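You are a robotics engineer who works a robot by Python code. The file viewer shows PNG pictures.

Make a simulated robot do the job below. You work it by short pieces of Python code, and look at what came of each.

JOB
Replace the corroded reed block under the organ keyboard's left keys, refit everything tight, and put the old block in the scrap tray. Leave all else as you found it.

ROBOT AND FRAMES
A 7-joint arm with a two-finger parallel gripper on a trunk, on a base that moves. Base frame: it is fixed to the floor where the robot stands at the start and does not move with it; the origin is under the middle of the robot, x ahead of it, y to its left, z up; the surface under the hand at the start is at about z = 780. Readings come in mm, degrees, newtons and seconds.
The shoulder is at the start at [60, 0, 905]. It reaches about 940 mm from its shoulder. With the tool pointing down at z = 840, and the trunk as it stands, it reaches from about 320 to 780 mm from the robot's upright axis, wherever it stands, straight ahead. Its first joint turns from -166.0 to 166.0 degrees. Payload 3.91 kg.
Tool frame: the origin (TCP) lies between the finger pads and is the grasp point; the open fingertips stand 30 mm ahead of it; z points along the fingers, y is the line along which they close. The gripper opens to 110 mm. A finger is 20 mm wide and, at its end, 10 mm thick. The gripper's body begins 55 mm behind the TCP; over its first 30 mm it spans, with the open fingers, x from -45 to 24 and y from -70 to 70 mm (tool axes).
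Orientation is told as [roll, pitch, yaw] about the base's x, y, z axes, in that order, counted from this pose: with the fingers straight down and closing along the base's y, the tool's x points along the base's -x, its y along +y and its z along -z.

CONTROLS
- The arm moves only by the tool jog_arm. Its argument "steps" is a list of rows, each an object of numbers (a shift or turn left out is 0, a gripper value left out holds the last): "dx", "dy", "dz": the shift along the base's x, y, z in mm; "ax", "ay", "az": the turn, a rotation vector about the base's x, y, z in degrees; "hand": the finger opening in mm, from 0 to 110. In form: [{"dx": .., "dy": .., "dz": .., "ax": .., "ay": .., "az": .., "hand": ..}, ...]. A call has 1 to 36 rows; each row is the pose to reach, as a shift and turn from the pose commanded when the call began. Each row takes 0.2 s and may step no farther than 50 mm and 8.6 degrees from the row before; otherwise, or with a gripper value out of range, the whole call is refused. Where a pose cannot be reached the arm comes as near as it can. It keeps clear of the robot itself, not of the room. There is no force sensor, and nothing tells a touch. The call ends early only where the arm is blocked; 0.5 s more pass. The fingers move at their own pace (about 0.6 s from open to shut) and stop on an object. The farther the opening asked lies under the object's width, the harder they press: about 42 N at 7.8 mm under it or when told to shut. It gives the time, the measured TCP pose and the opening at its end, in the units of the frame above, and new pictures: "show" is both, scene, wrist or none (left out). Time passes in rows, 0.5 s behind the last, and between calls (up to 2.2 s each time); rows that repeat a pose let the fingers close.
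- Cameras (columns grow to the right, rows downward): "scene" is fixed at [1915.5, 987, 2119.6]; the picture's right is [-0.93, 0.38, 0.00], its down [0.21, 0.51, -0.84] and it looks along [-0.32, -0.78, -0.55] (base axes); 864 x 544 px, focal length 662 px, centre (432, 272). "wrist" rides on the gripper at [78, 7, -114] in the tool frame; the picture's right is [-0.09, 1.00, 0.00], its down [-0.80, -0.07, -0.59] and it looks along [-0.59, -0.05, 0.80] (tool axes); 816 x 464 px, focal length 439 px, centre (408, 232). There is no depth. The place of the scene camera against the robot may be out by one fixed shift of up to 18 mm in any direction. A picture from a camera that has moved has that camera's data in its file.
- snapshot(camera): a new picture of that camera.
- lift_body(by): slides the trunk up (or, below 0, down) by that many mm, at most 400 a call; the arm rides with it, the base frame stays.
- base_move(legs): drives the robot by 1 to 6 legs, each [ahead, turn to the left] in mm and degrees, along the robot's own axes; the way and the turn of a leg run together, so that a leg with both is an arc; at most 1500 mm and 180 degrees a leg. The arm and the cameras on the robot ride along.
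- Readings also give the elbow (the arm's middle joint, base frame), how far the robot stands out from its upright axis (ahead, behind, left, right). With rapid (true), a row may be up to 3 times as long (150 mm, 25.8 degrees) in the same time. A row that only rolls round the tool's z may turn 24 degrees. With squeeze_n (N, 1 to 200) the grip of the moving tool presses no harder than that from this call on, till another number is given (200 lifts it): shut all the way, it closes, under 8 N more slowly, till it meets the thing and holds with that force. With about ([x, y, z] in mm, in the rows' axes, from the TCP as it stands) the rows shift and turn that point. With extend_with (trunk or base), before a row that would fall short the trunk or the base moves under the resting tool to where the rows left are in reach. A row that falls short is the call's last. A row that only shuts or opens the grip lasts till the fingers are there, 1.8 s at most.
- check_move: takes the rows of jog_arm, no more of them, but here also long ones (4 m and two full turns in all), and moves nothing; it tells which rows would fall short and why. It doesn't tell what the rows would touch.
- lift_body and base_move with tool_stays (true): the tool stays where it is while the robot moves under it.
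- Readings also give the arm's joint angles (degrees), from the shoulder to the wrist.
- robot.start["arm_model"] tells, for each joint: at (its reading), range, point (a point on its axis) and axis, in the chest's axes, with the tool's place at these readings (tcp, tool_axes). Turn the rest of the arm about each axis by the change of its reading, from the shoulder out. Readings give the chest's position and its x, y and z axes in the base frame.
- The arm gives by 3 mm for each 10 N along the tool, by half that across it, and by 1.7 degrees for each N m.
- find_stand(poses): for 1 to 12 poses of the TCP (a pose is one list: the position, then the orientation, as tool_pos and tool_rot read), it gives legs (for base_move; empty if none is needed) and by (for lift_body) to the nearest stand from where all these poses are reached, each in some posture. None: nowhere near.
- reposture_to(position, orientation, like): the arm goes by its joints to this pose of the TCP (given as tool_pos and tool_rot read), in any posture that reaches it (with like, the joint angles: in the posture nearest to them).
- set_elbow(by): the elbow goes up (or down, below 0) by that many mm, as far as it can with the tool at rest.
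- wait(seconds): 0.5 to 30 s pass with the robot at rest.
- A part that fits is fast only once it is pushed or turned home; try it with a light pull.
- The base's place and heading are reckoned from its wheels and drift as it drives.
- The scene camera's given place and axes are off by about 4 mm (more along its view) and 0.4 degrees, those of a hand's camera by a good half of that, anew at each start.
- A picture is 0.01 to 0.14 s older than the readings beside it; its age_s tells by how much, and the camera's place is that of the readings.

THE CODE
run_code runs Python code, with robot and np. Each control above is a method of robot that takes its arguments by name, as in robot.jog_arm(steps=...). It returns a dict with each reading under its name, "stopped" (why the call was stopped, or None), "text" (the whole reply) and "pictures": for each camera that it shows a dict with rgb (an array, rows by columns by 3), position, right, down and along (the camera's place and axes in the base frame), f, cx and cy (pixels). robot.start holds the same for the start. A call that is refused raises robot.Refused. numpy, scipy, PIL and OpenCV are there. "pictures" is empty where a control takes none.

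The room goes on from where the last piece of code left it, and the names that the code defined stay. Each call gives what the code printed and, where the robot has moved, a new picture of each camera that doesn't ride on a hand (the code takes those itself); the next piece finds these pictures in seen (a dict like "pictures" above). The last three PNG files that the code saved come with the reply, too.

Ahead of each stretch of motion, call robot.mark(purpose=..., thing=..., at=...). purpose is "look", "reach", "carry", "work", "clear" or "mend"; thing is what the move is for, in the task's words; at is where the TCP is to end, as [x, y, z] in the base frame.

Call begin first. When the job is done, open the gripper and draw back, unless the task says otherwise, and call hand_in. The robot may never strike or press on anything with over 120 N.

Request:
begin()

```text
The code runs in /workdir/runs/start0.
time_s: 0.0
tool_pos: [441.1, -54.1, 1027.6]
tool_rot: [-0.1, -0.1, -0.1]
finger_gap: 110.0
joint angles: [1.7, 2.2, -8.9, 103.9, 1.0, 74.4, -10.9]
elbow: [113.4, -5.1, 1285.3]
trunk travel left (down, up): [-350.0, 260.0]
robot x, y, heading: [1.0, 3.7, 0.3]
stands out: [486.0, 253.0, 261.0, 258.0]
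chest position: [-8.5, 13.1, 907.8]
chest axes: [[0.9999, 0.0001, 0.0102], [0.0, 0.9999, -0.0148], [-0.0102, 0.0148, 0.9998]]
at 0 s; pictures: scene
```

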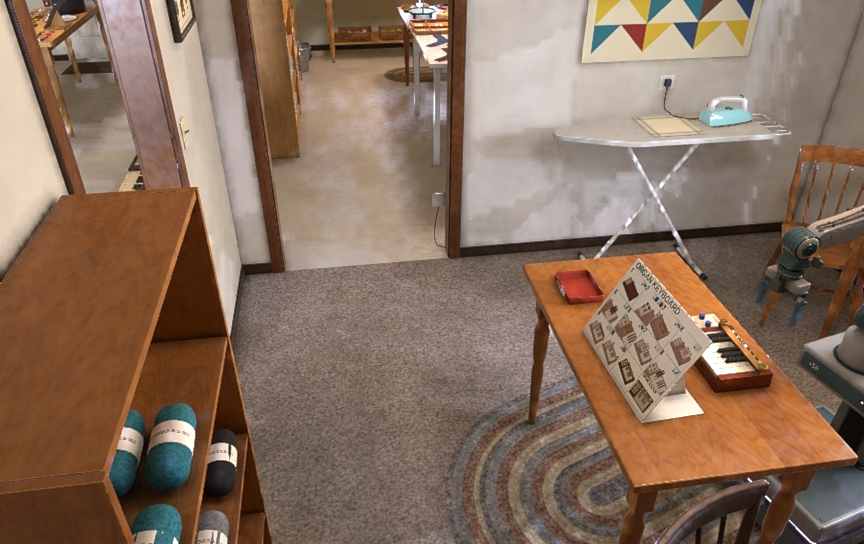

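```python
from PIL import Image
import json
print({k:v for k,v in robot.start.items() if k not in('pictures',)})
s=robot.snapshot(camera='scene'); w=robot.snapshot(camera='wrist')
print(w.keys()); 
def pic(r,c): return r['pictures'][c]
S=pic(s,'scene');W=pic(w,'wrist')
print({k:v for k,v in W.items() if k!='rgb'}); print({k:v for k,v in S.items() if k!='rgb'})
Image.fromarray(S['rgb'][230:450,530:830]).resize((1500,1100),Image.LANCZOS).save('s.png')
Image.fromarray(W['rgb']).resize((1632,928),Image.LANCZOS).save('w.png')
```

```text
{'stopped': None, 'text': 'time_s: 0.0\ntool_pos: [441.1, -54.1, 1027.6]\ntool_rot: [-0.1, -0.1, -0.1]\nfinger_gap: 110.0\njoint angles: [1.7, 2.2, -8.9, 103.9, 1.0, 74.4, -10.9]\nelbow: [113.4, -5.1, 1285.3]\ntrunk travel left (down, up): [-350.0, 260.0]\nrobot x, y, heading: [1.0, 3.7, 0.3]\nstands out: [486.0, 253.0, 261.0, 258.0]\nchest position: [-8.5, 13.1, 907.8]\nchest axes: [[0.9999, 0.0001, 0.0102], [0.0, 0.9999, -0.0148], [-0.0102, 0.0148, 0.9998]]', 'time_s': 0.0, 'tool_pos': [441.1, -54.1, 1027.6], 'tool_rot': [-0.1, -0.1, -0.1], 'finger_gap': 110.0, 'joint angles': [1.7, 2.2, -8.9, 103.9, 1.0, 74.4, -10.9], 'elbow': [113.4, -5.1, 1285.3], 'trunk travel left (down, up)': [-350.0, 260.0], 'robot x, y, heading': [1.0, 3.7, 0.3], 'stands out': [486.0, 253.0, 261.0, 258.0], 'chest position': [-8.5, 13.1, 907.8], 'chest axes': [[0.9999, 0.0001, 0.0102], [0.0, 0.9999, -0.0148], [-0.0102, 0.0148, 0.9998]], 'arm_model': {'at': [1.69, 2.2, -8.94, 103.94, 1.0, 74.44, -10.87], 'range': [[-164.0, 164.0], [-84.0, 118.0], [-147.0, 147.0], [2.0, 147.0], [-164.0, 164.0], [-115.0, 115.0], [-172.0, 172.0]], 'point': [[67.6, -10.9, -164.6], [69.2, -13.3, -4.6], [74.7, -15.1, 109.2], [124.7, -26.3, 372.9], [240.9, -48.1, 376.7], [464.8, -89.6, 307.7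], [463.6, -87.7, 237.8]], 'axis': [[-0.0102, 0.0148, -0.9998], [0.0296, 0.9995, 0.0144], [0.0485, -0.0159, 0.9987], [0.1844, 0.9828, 0.0067], [0.9411, -0.1746, -0.2897], [0.1893, 0.9816, 0.0233], [-0.0176, 0.0271, -0.9995]], 'slides': [False, False, False, False, False, False, False], 'tcp': [461.2, -84.1, 102.8], 'tool_axes': [[-0.9998, 0.0004, 0.0176], [0.0008, 0.9996, 0.0271], [-0.0176, 0.0271, -0.9995]]}}
dict_keys(['stopped', 'text', 'taken', 'pictures'])
{'position': array([ 362.3,  -45.8, 1140.4]), 'right': array([ 0.0887,  0.9961, -0.0014]), 'down': array([ 0.7997, -0.0704,  0.5963]), 'along': array([ 0.5939, -0.0541, -0.8027]), 'f': 438.8, 'cx': 408.0, 'cy': 232.0, 'age_s': 0.024}
{'position': array([1915.5,  987. , 2119.6]), 'right': array([-0.9253,  0.3792,  0.    ]), 'down': array([ 0.2071,  0.5053, -0.8377]), 'along': array([-0.3176, -0.7752, -0.5461]), 'f': 661.6, 'cx': 432.0, 'cy': 272.0, 'age_s': 0.08}
at 0 s; pictures: s.png, w.png
```

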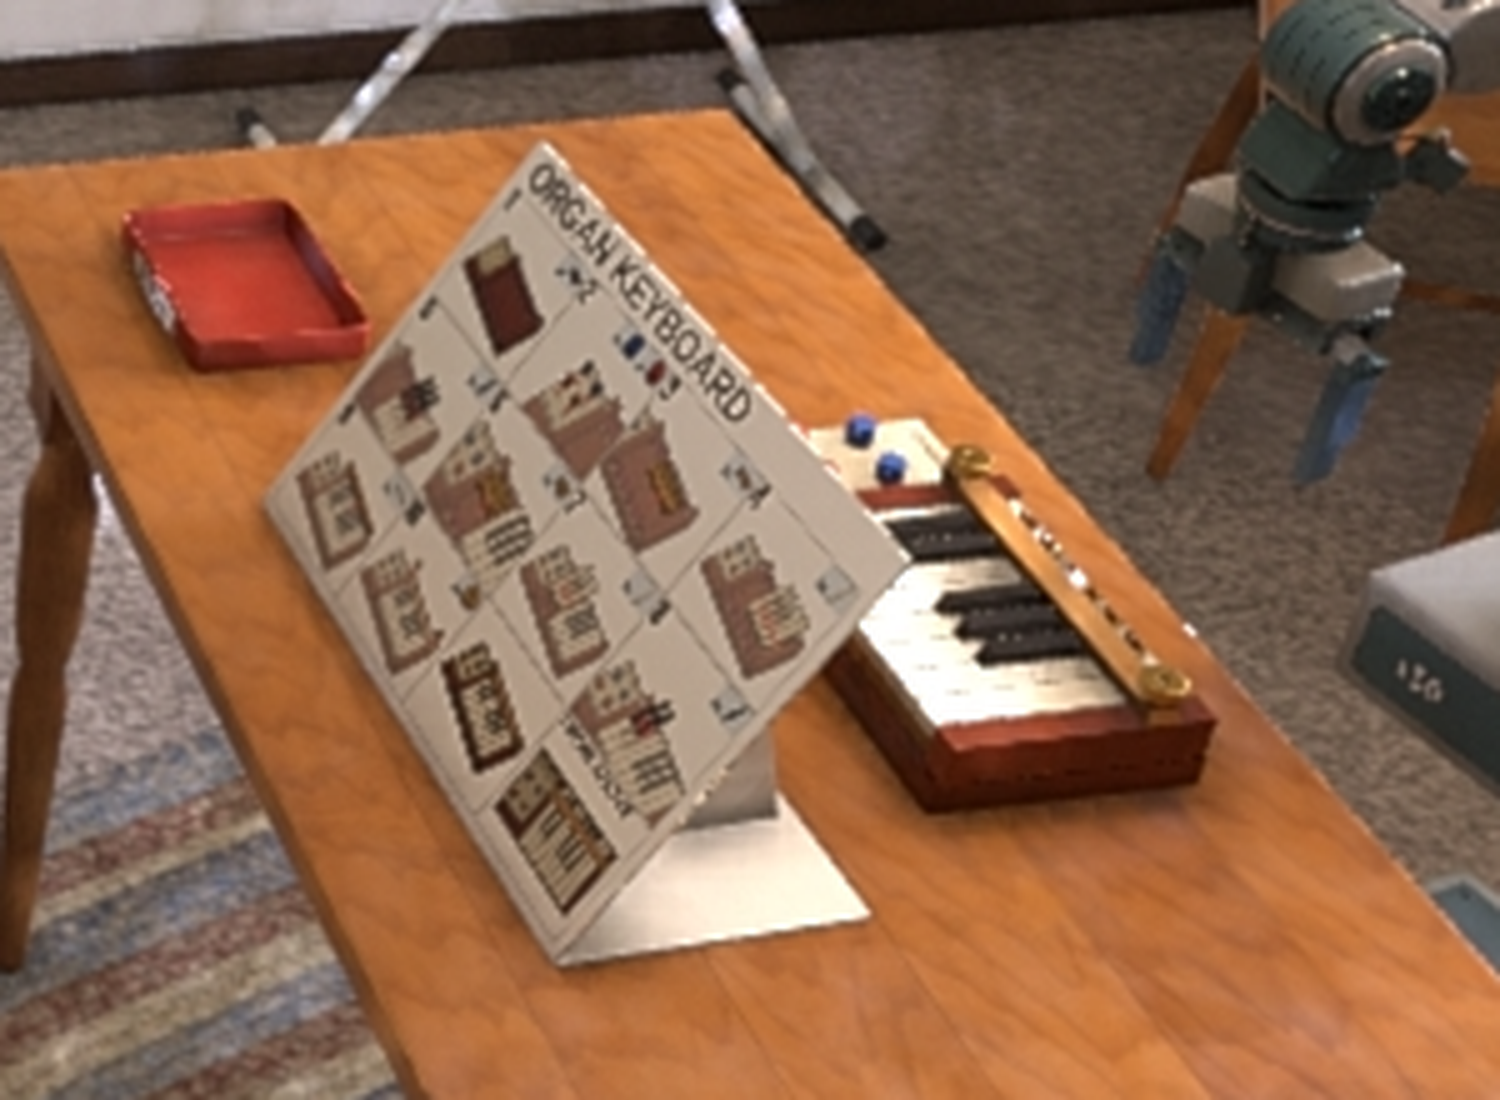

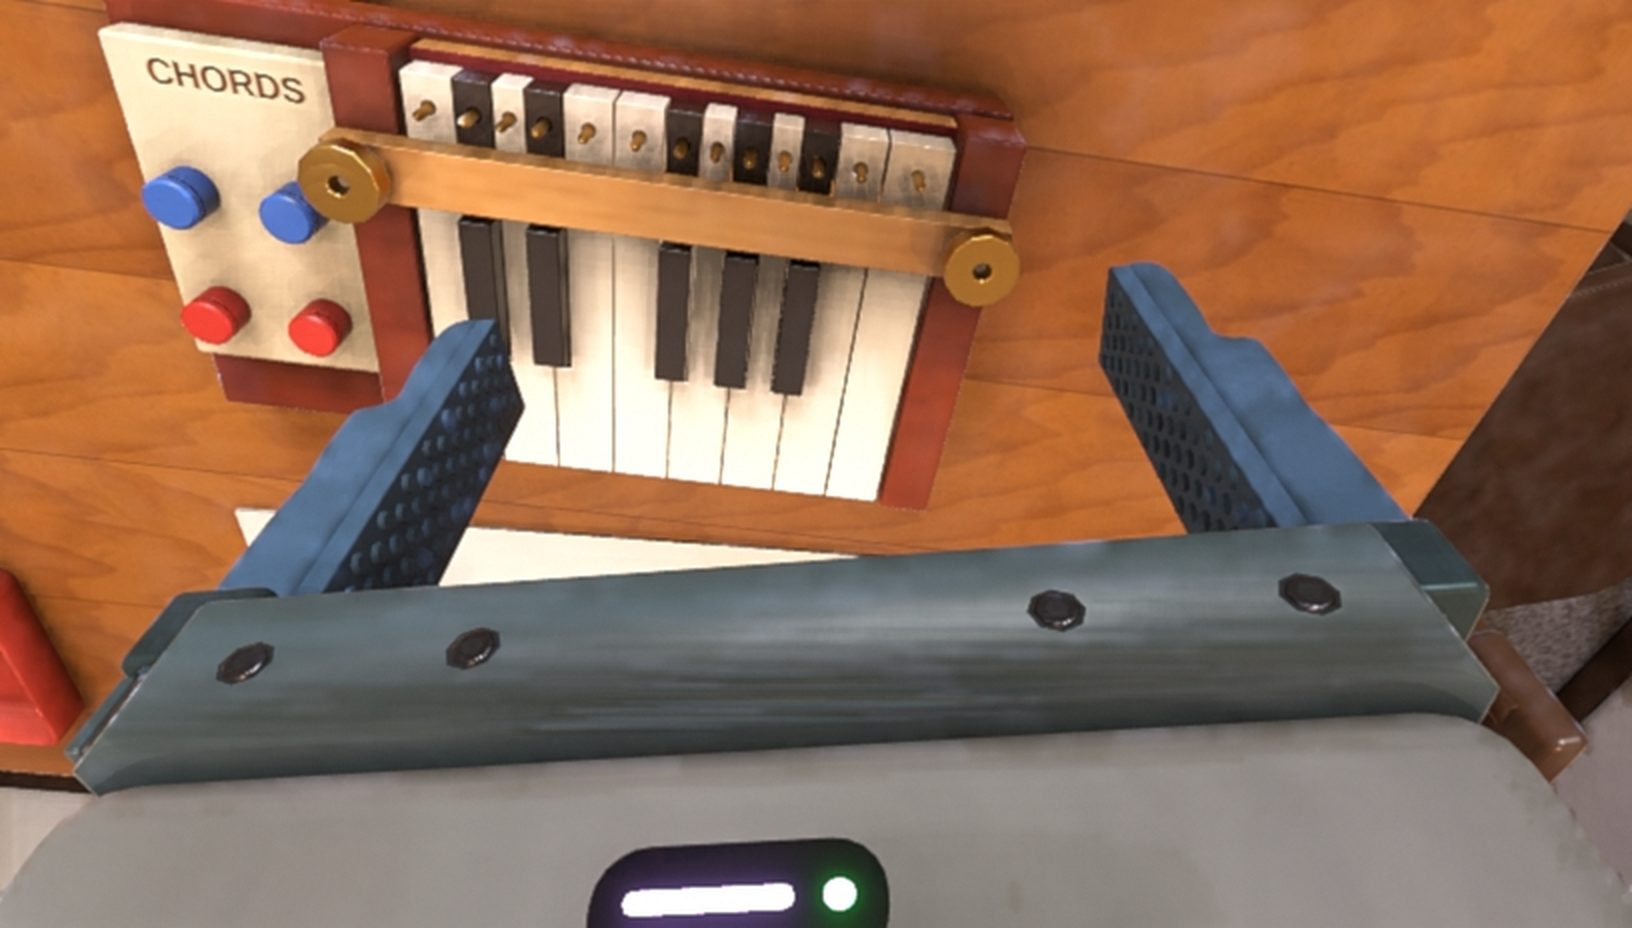

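```python
import cv2
imgs=[robot.snapshot(camera='scene')['pictures']['scene']['rgb'].astype(float) for i in range(6)]
print(np.abs(imgs[0]-imgs[1]).mean())
A=np.mean(imgs,0).astype(np.uint8)
src=np.float32([[530+545/5,230+143/5],[530+912/5,230+560/5],[530+558/5,230+962/5],[530+263/5,230+502/5]])-0.5
dst=np.float32([[0,0],[1400,0],[1400,1100],[0,1100]])
H=cv2.getPerspectiveTransform(src,dst)
Image.fromarray(cv2.warpPerspective(A,H,(1400,1100),flags=cv2.INTER_CUBIC)).save('card.png')
Image.fromarray(A).resize((1728,1088),Image.LANCZOS).save('s.png')
def ray(P,u,v):
    d=P['along']+P['right']*(u-P['cx'])/P['f']+P['down']*(v-P['cy'])/P['f']
    return np.array(P['position'],float),d/np.linalg.norm(d)
def hit(P,u,v,z):
    o,d=ray(P,u,v); return o+d*(z-o[2])/d[2]
def proj(P,p):
    q=np.array(p,float)-P['position']; 
    return np.array([P['cx']+P['f']*(q@P['right'])/(q@P['along']),P['cy']+P['f']*(q@P['down'])/(q@P['along'])])
def tri(obs):
    M=np.zeros((3,3));b=np.zeros(3)
    for P,u,v in obs:
        o,d=ray(P,u,v);N=np.eye(3)-np.outer(d,d);M+=N;b+=N@o
    p=np.linalg.solve(M,b)
    return p,[np.round(proj(P,p)-[u,v],1).tolist() for P,u,v in obs]
W0=W;S0=S
def sz(u,v): return 530+u/5,230+v/5
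for n,(u,v) in dict(t1=(525,265),t2=(676,252),t3=(857,458),t4=(634,487),cardb=sz(558,962),cardb2=sz(868,914),cardb3=sz(263,502),tray1=sz(195,372),tray2=sz(362,358),kb=sz(925,810),kb2=sz(1200,783)).items(): print(n,hit(S,u,v,780).round())
print(tri([(S,*sz(1163,685)),(W,982/2,270/2)]))
print(tri([(S,*sz(968,460)),(W,338/2,183/2)]))
```

```text
0.8723837770061729
t1 [ 794. -826.  780.]
t2 [ 205. -687.  780.]
t3 [452. 319. 780.]
t4 [1043.  176.  780.]
cardb [890.   4. 780.]
cardb2 [707.  40. 780.]
cardb3 [ 814. -405.  780.]
tray1 [ 777. -546.  780.]
tray2 [ 661. -516.  780.]
kb [619. -14. 780.]
kb2 [453.  30. 780.]
(array([492.152216  ,   5.69552395, 853.06883241]), [[-2.3, -1.1], [8.0, -5.3]])
(array([ 442.52257788, -202.10273391,  857.27430764]), [[-1.4, -1.8], [9.5, -4.6]])
at 0 s; pictures: card.png, s.png
```

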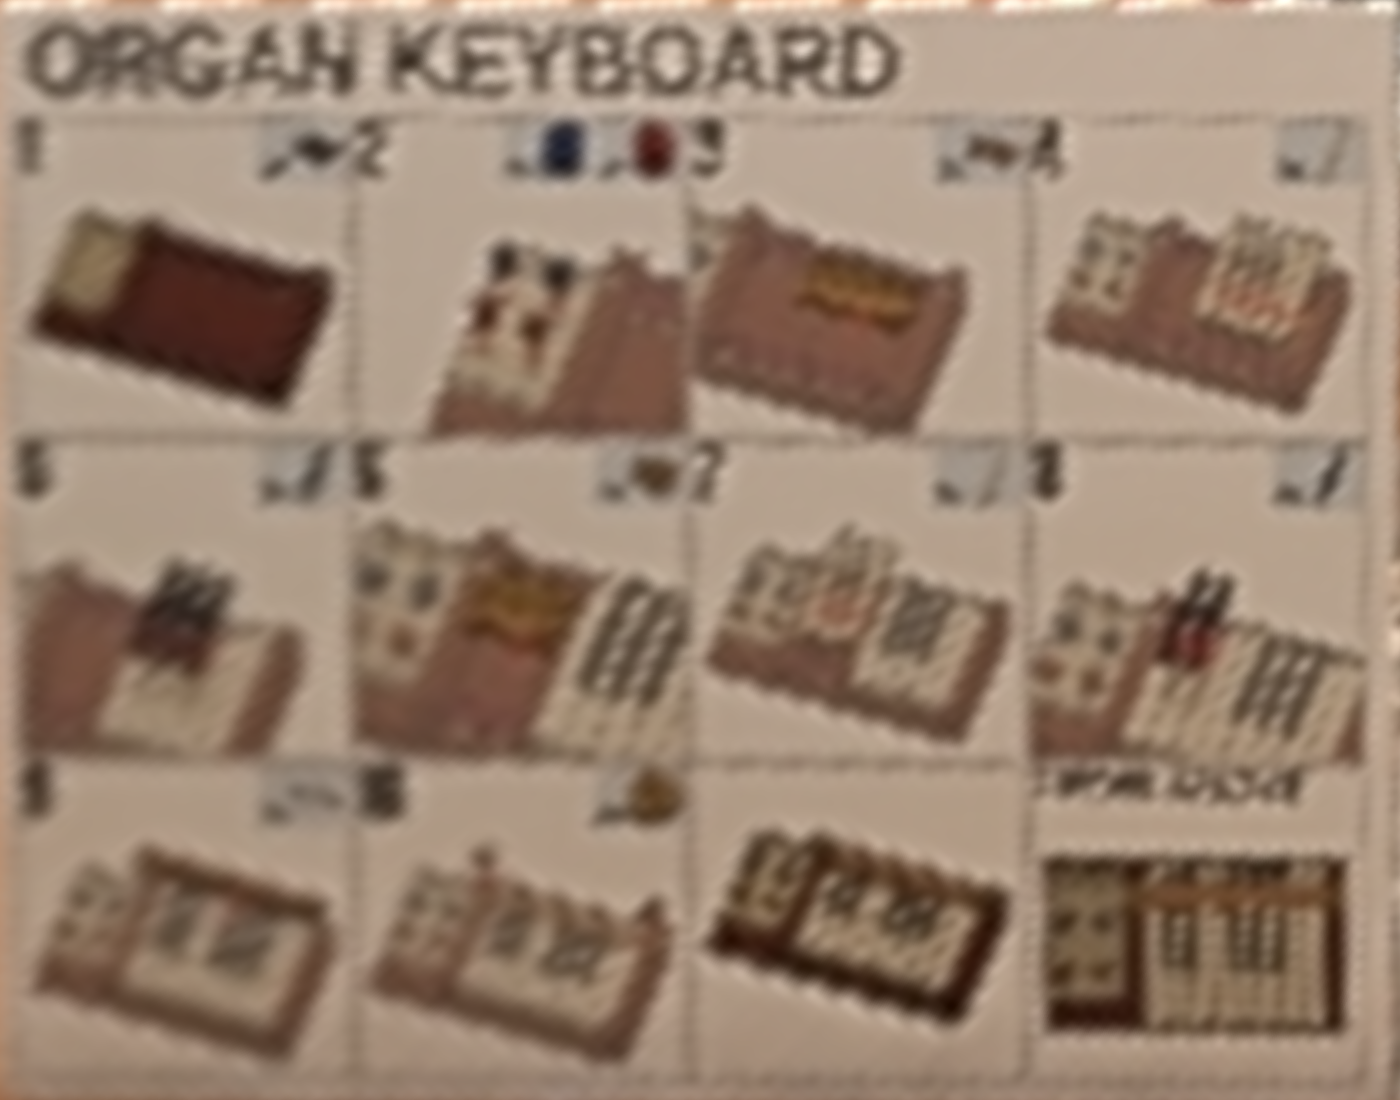

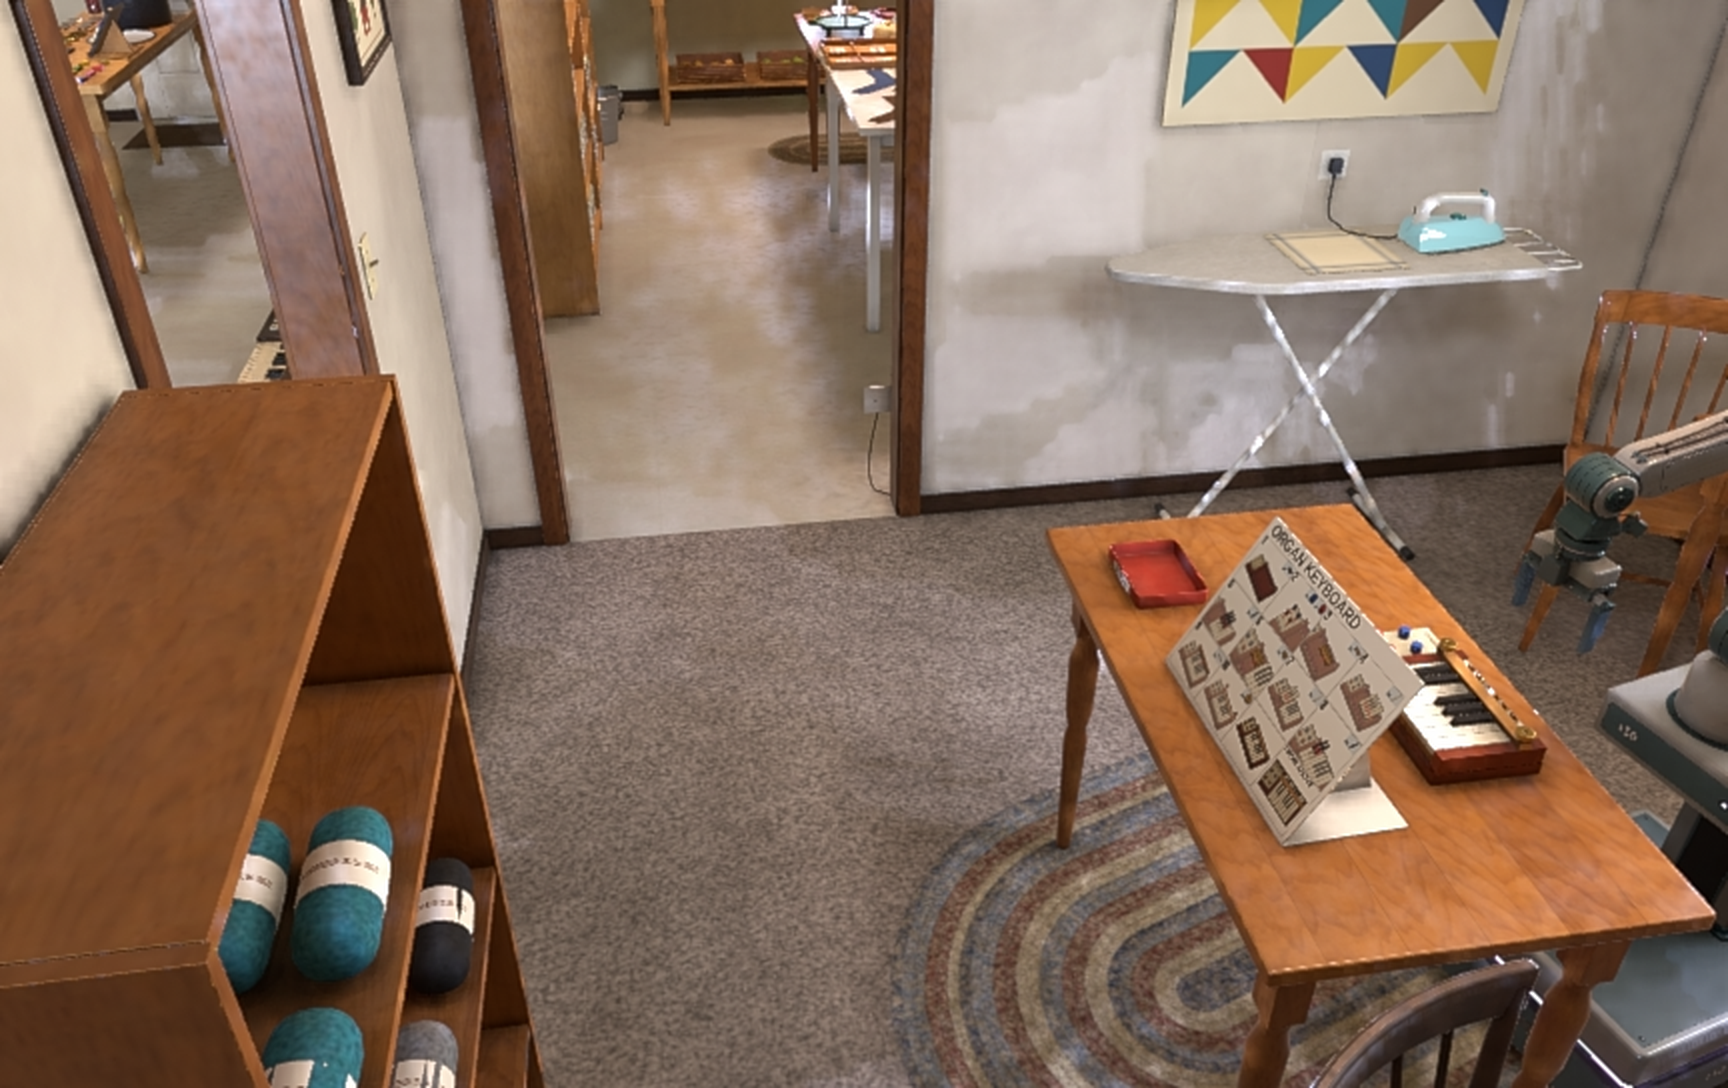

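```python
def hitplane(P,u,v,p0,n):
    o,d=ray(P,u,v); return o+d*((np.array(p0)-o)@n)/(d@n)
a=hit(S,*sz(558,962),780);b=hit(S,*sz(263,502),780);n=(a-b)/np.linalg.norm(a-b)
print('card top',hitplane(S,*sz(912,560),a,n).round(),hitplane(S,*sz(545,143),b,n).round())
def ortho(P,z,x0,x1,y0,y1,sc):
    # rows: x increasing downward, cols: y increasing to right
    xs=np.arange(x0,x1,1/sc);ys=np.arange(y0,y1,1/sc)
    X,Y=np.meshgrid(xs,ys,indexing='ij')
    q=np.stack([X,Y,np.full_like(X,z)],-1)-P['position']
    dd=q@P['along'];u=P['cx']+P['f']*(q@P['right'])/dd;v=P['cy']+P['f']*(q@P['down'])/dd
    u[dd<1]=-99
    return cv2.remap(P['rgb'],(u-0.5).astype(np.float32),(v-0.5).astype(np.float32),cv2.INTER_CUBIC)
Image.fromarray(np.vstack([ortho(S,780,150,1100,-900,400,0.8),ortho(W,780,150,1100,-900,400,0.8)])).save('o.png')
Image.fromarray(W['rgb'][0:270,40:530]).resize((1960,1080),Image.LANCZOS).save('w.png')
```

```text
card top [ 744.   32. 1039.] [ 665. -377. 1037.]
at 0 s; pictures: o.png, w.png
```

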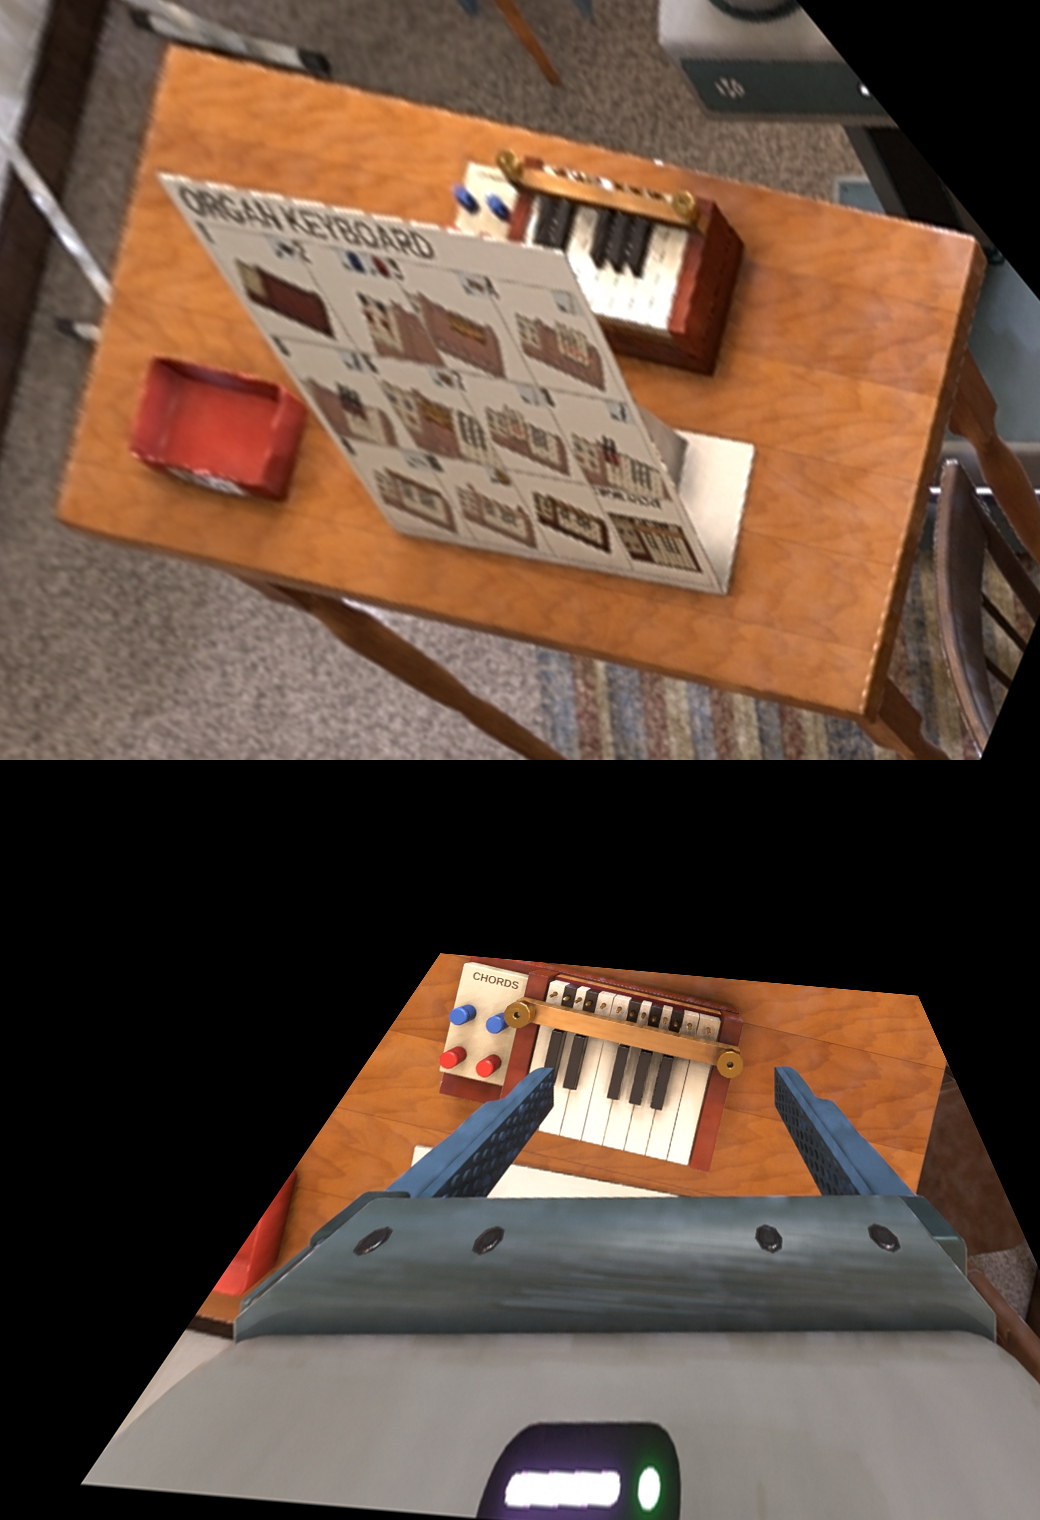

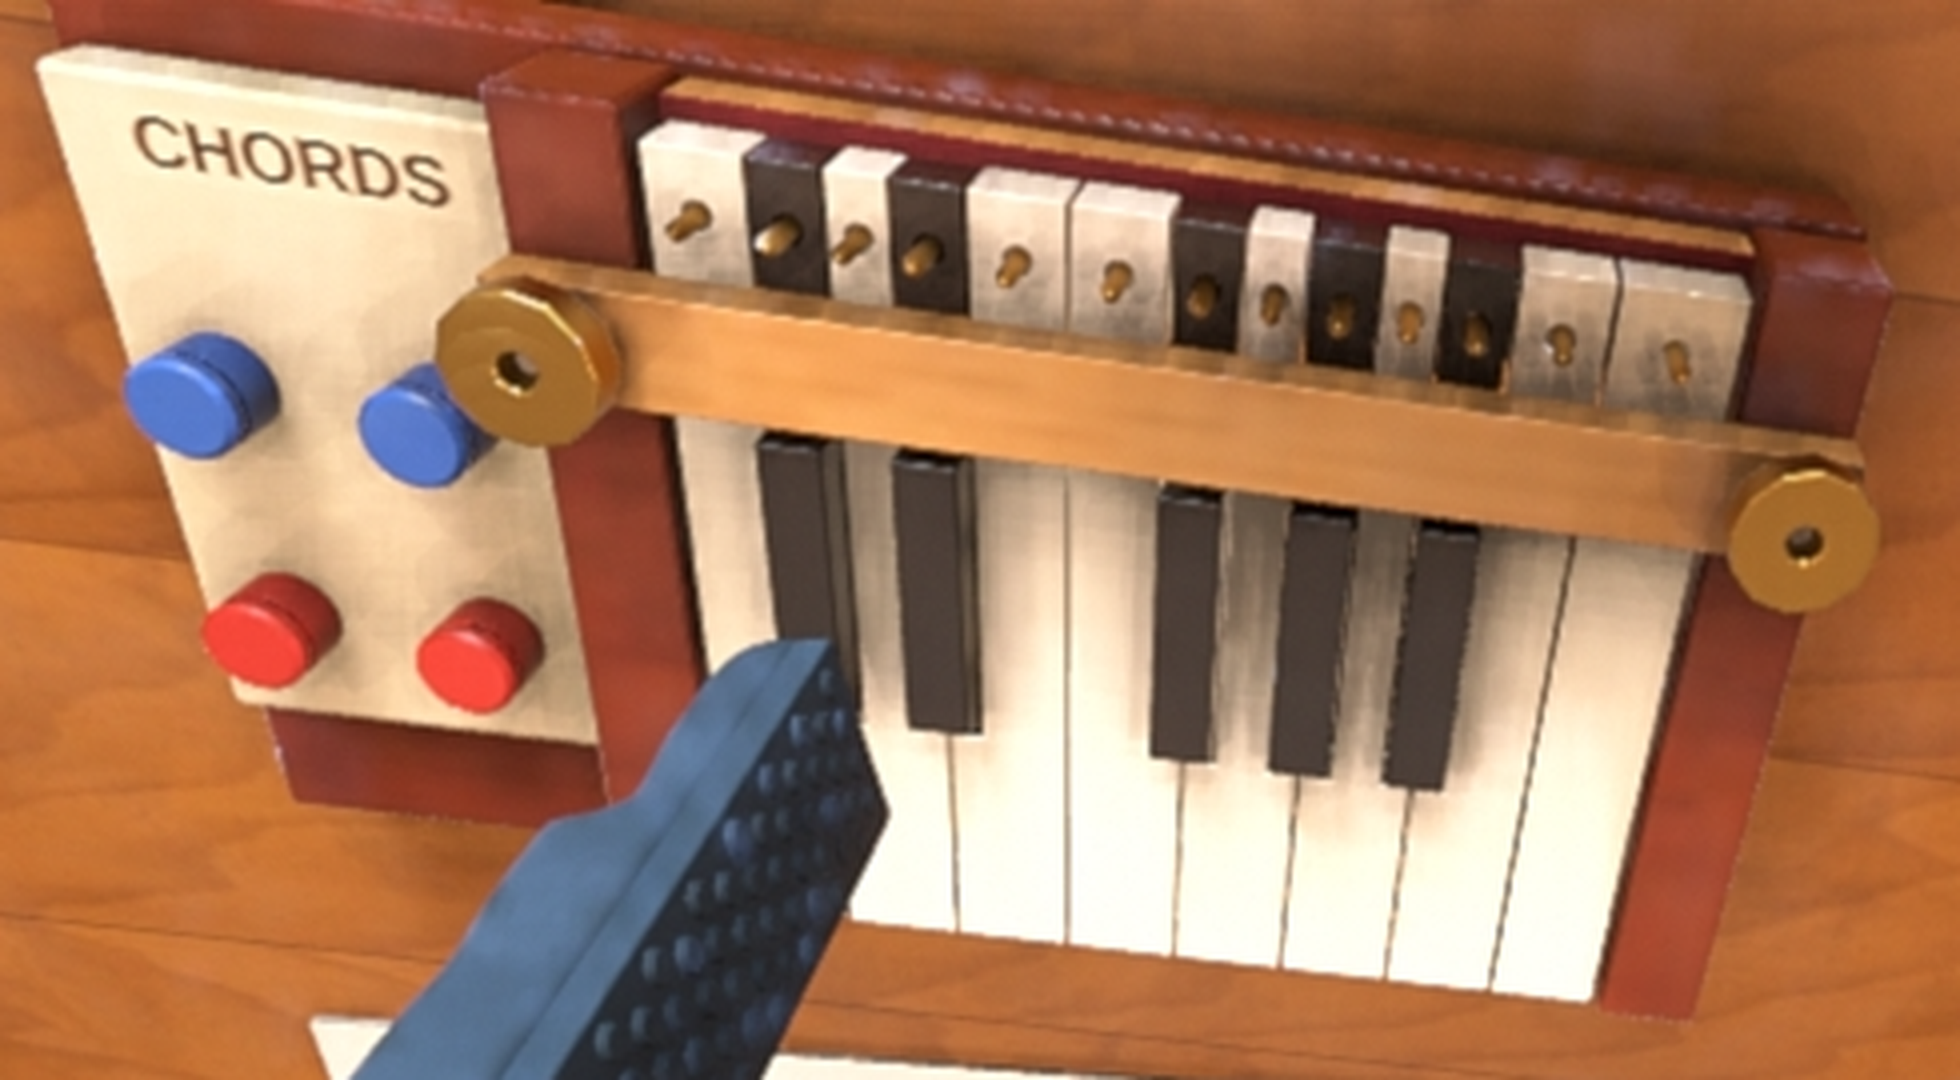

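```python
from scipy.spatial.transform import Rotation as Rot, Slerp
import pickle,os
R0=np.diag([-1.,1.,-1.])
class St: pass
st=St(); st.p=np.array([441.1,-54.1,1027.6]); st.e=np.array([-0.1,-0.1,-0.1]); st.hand=110.; st.last=robot.start
PICS={'w0':dict(W0,tp=np.array(robot.start['tool_pos']),te=np.array(robot.start['tool_rot']))}
def RE(e): return Rot.from_euler('xyz',e,degrees=True)
def mkrows(poses):
    rows=[]
    for p,e,h in poses:
        d=np.array(p)-st.p
        if np.allclose(e[:2],st.e[:2]) and np.allclose(e[:2],0): rv=np.array([0,0,e[2]-st.e[2]])
        else: rv=(RE(e)*RE(st.e).inv()).as_rotvec(degrees=True)
        rows.append(dict(dx=float(d[0]),dy=float(d[1]),dz=float(d[2]),ax=float(rv[0]),ay=float(rv[1]),az=float(rv[2]),hand=float(h)))
    return rows
def report(r):
    st.last=r
    tp=np.array(r['tool_pos']);te=np.array(r['tool_rot'])
    de=(RE(te)*RE(st.e).inv()).as_rotvec(degrees=True)
    print('t',r['time_s'],'pos',tp,'rot',te,'gap',r['finger_gap'],'| err',(tp-st.p).round(1),de.round(1),'| J',r['joint angles'],'stop',r['stopped'])
    if r['stopped']: print(r['text'])
def send(poses,**kw):
    r=None
    for i in range(0,len(poses),36):
        ch=poses[i:i+36]
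        r=robot.jog_arm(steps=mkrows(ch),**kw)
        st.p=np.array(ch[-1][0],float);st.e=np.array(ch[-1][1],float);st.hand=ch[-1][2]
        if r['stopped']: break
    report(r); return r
def plan(wps,start=None):
    # wps: list of (p,e or yaw or None,hand or None,step mm[,deg])
    p,e,h=start if start else (st.p.copy(),st.e.copy(),st.hand)
    out=[]
    for w in wps:
        p1=np.array(w[0],float) if w[0] is not None else p
        e1=e if w[1] is None else (np.array([0,0,w[1]],float) if np.isscalar(w[1]) else np.array(w[1],float))
        h1=h if w[2] is None else w[2]
        stp=w[3] if len(w)>3 else 40; dg=w[4] if len(w)>4 else 8.3
        n=max(1,int(np.ceil(max(np.linalg.norm(p1-p)/stp,np.linalg.norm(e1-e)/dg)-1e-6)))
        for k in range(1,n+1):
            f=k/n; out.append((p+(p1-p)*f,e+(e1-e)*f,h1))
        p,e,h=p1,e1,h1
    return out
def go(*wps,**kw): return send(plan(wps),**kw)
def snap(name,save=True,sc=2):
    r=robot.snapshot(camera='wrist');P=dict(r['pictures']['wrist'])
    P['tp']=np.array(st.last['tool_pos']);P['te']=np.array(st.last['tool_rot']);P['gap']=st.last['finger_gap']
    PICS[name]=P
    if save: Image.fromarray(P['rgb']).resize((816*sc,464*sc),Image.LANCZOS).save(name+'.png')
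    return P
def crop(name,u0,v0,u1,v1,sc=6,fn='crop.png'):
    P=PICS[name]; Image.fromarray(P['rgb'][v0:v1,u0:u1]).resize(((u1-u0)*sc,(v1-v0)*sc),Image.BICUBIC).save(fn)
robot.mark(purpose='reach',thing='left thumb nut of the key rail',at=[443,-202,862])
go(([448,-205,1005],-45,50,30))
snap('w1')
```

```text
t 2.5 pos [ 446.7 -202.6 1005.8] rot [ -0.1   0.1 -45. ] gap 49.6 | err [-1.3  2.4  0.8] [0.  0.1 0. ] | J [11.5, 9.8, -18.9, 98.1, 3.4, 73.0, 13.7] stop None
at 3 s; pictures: scene, w1.png
```

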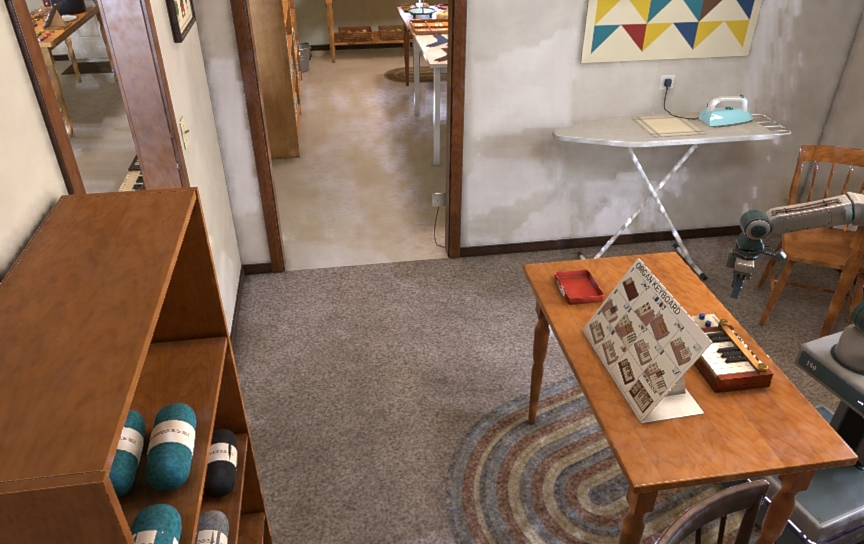

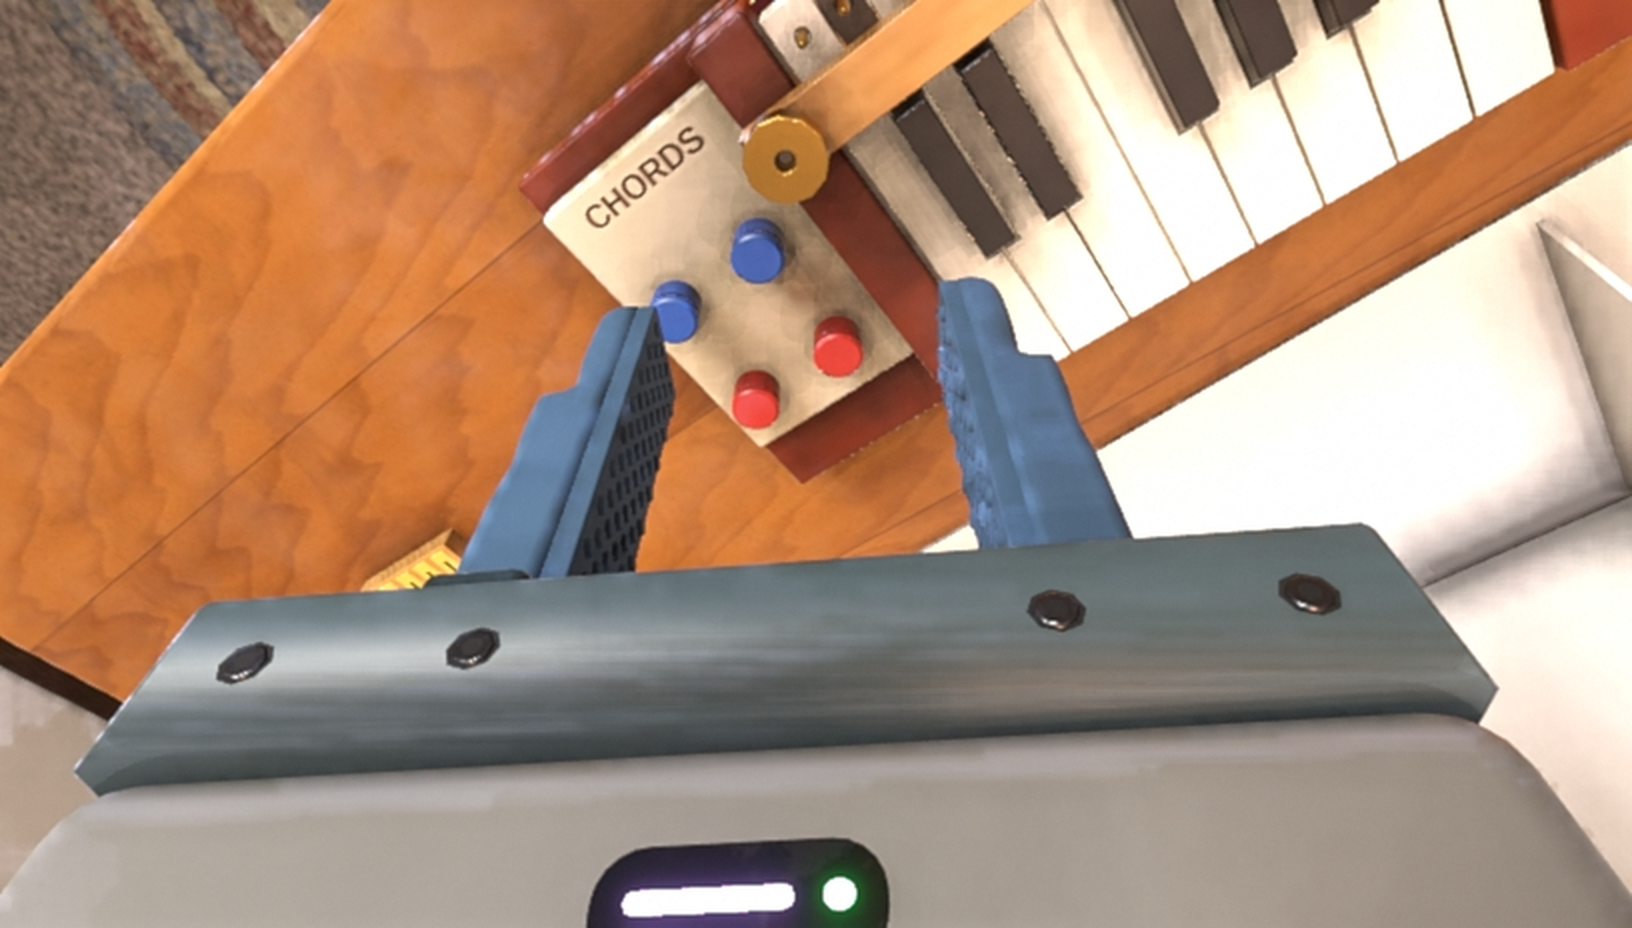

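```python
print(PICS['w1']['position'],PICS['w1']['age_s'])
print(tri([(PICS['w0'],338/2,183/2),(PICS['w1'],785/2,160/2)]))
print(hit(PICS['w1'],445/2,530/2,795))
go(([445,-200,955],-103,50,30))
snap('w2')
```

```text
[ 396.1 -141.4 1121.7] 0.053
(array([ 443.80977487, -210.76197478,  855.91552672]), [[-1.7, -2.1], [2.4, 0.9]])
[ 438.44173808 -474.73881426  795.        ]
t 5.2 pos [ 446.4 -200.2  952.7] rot [-1.000e-01 -1.000e-01 -1.027e+02] gap 49.6 | err [ 1.4 -0.2 -2.3] [-0.1  0.1  0.3] | J [6.5, 11.1, -23.9, 105.6, 4.9, 64.4, 70.6] stop None
at 5 s; pictures: scene, w2.png
```

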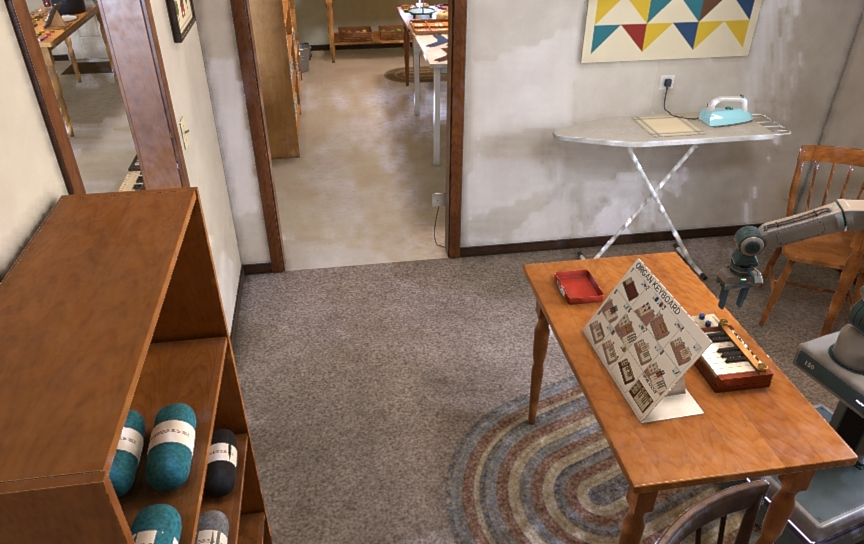

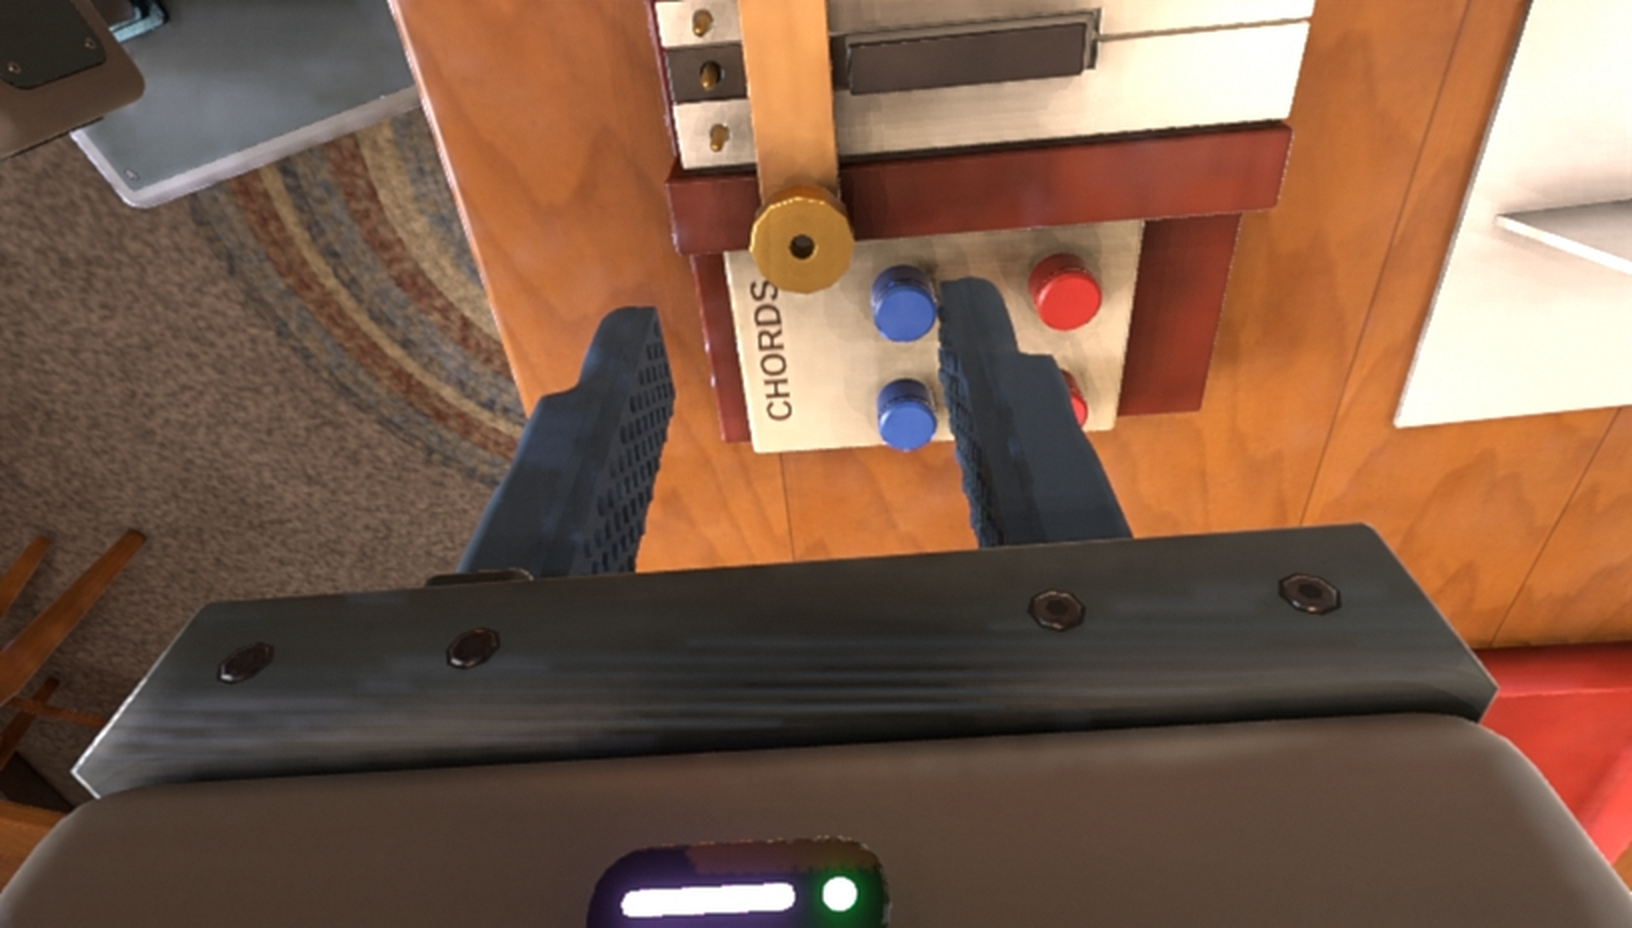

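```python
print(tri([(PICS['w0'],338/2,183/2),(PICS['w1'],785/2,160/2),(PICS['w2'],802/2,246/2)]))
go(([444,-209,912],-193,44,30))
snap('w3')
```

```text
(array([ 441.33305162, -206.51045197,  864.33690947]), [[-2.7, -2.1], [3.3, -2.9], [2.8, 2.3]])
t 7.7 pos [ 445.  -209.2  909.3] rot [ 0.000e+00 -1.000e-01  1.669e+02] gap 44.1 | err [ 1.  -0.2 -2.7] [ 0.   0.1 -0.1] | J [-2.5, 15.9, -36.7, 109.2, 11.1, 58.7, 154.1] stop None
at 8 s; pictures: scene, w3.png
```

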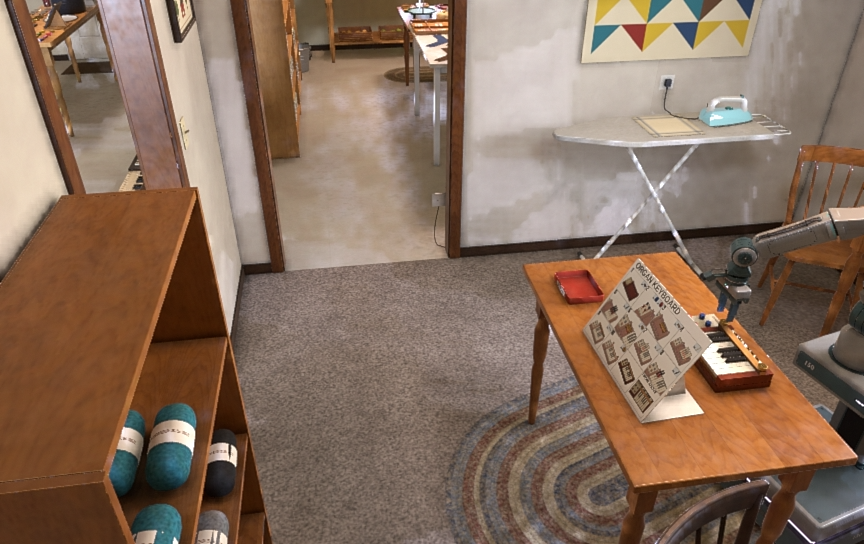

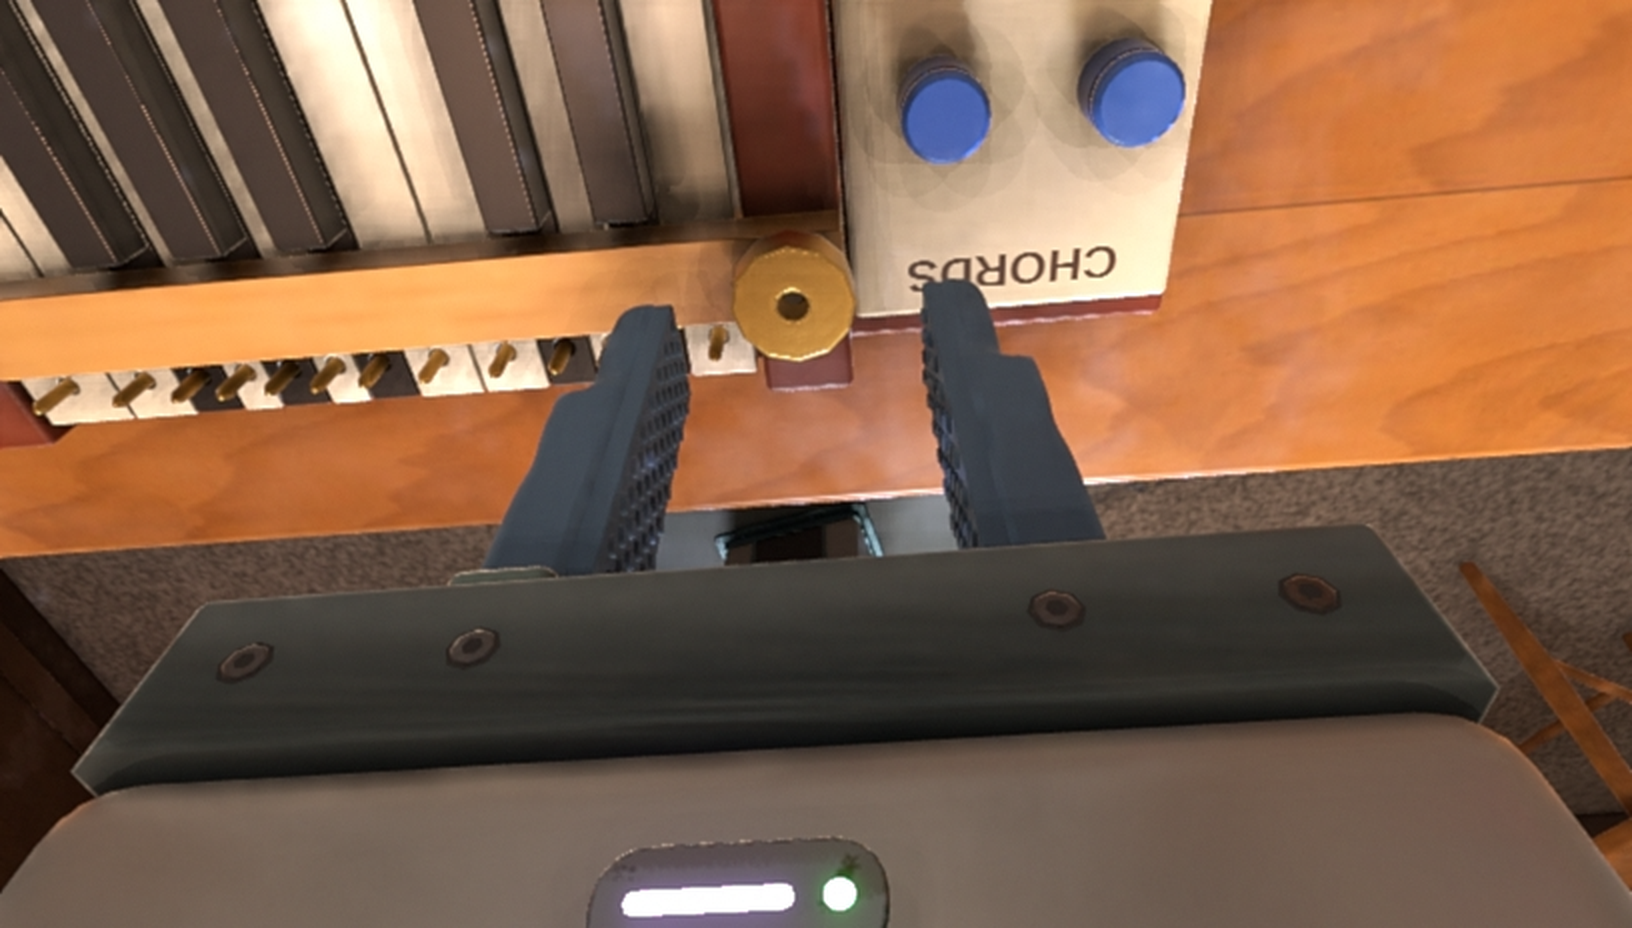

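```python
from PIL import ImageDraw
def gcrop(name,u0,v0,u1,v1,sc=6,fn=None,pts=None,segs=None,gam=1.0,tick=10):
    P=PICS[name] if isinstance(name,str) else name
    a=P['rgb'][v0:v1,u0:u1]
    if gam!=1: a=(255*(a/255.)**gam).astype(np.uint8)
    im=Image.fromarray(a).resize(((u1-u0)*sc,(v1-v0)*sc),Image.BICUBIC);d=ImageDraw.Draw(im)
    for u in range((u0//tick+1)*tick,u1,tick):
        d.line([((u-u0)*sc,0),((u-u0)*sc,8)],fill=(0,255,0)); d.text(((u-u0)*sc+2,8),str(u),fill=(0,255,0))
    for v in range((v0//tick+1)*tick,v1,tick):
        d.line([(0,(v-v0)*sc),(8,(v-v0)*sc)],fill=(0,255,0)); d.text((10,(v-v0)*sc-4),str(v),fill=(0,255,0))
    for p in (pts if pts is not None else []):
        x,y=(p[0]-u0)*sc,(p[1]-v0)*sc; d.line([(x-5,y),(x+5,y)],fill=(0,255,255)); d.line([(x,y-5),(x,y+5)],fill=(0,255,255))
    for s in (segs or []):
        d.line([((p[0]-u0)*sc,(p[1]-v0)*sc) for p in s],fill=(0,255,0))
    if fn: im.save(fn)
    return im
gcrop('w1',250,0,550,250,5,'c1.png');gcrop('w2',300,0,670,240,5,'c2.png');gcrop('w3',240,0,620,240,5,'c3.png',gam=0.8)
for k,P in PICS.items():
    R=(RE(P['te']).as_matrix()@R0)
    print(k,(R.T@(P['position']-P['tp'])).round(2),(R.T@P['right']).round(4),(R.T@P['down']).round(4),(R.T@P['along']).round(4))
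```

```text
w0 [  78.62    7.97 -112.95] [-8.700e-02  9.963e-01 -2.000e-04] [-0.8009 -0.07   -0.5948] [-0.5926 -0.0517  0.8038]
w1 [  79.26    7.29 -115.77] [-8.490e-02  9.963e-01 -6.000e-04] [-0.8    -0.0685 -0.596 ] [-0.5939 -0.0501  0.803 ]
w2 [  77.43    6.29 -114.35] [-8.92e-02  9.96e-01  4.00e-04] [-0.8014 -0.0716 -0.5938] [-0.5914 -0.0533  0.8046]
w3 [  76.45    7.73 -113.73] [-0.0875  0.9962  0.0017] [-0.8006 -0.0694 -0.5952] [-0.5929 -0.0534  0.8035]
at 8 s; pictures: c1.png, c2.png, c3.png
```

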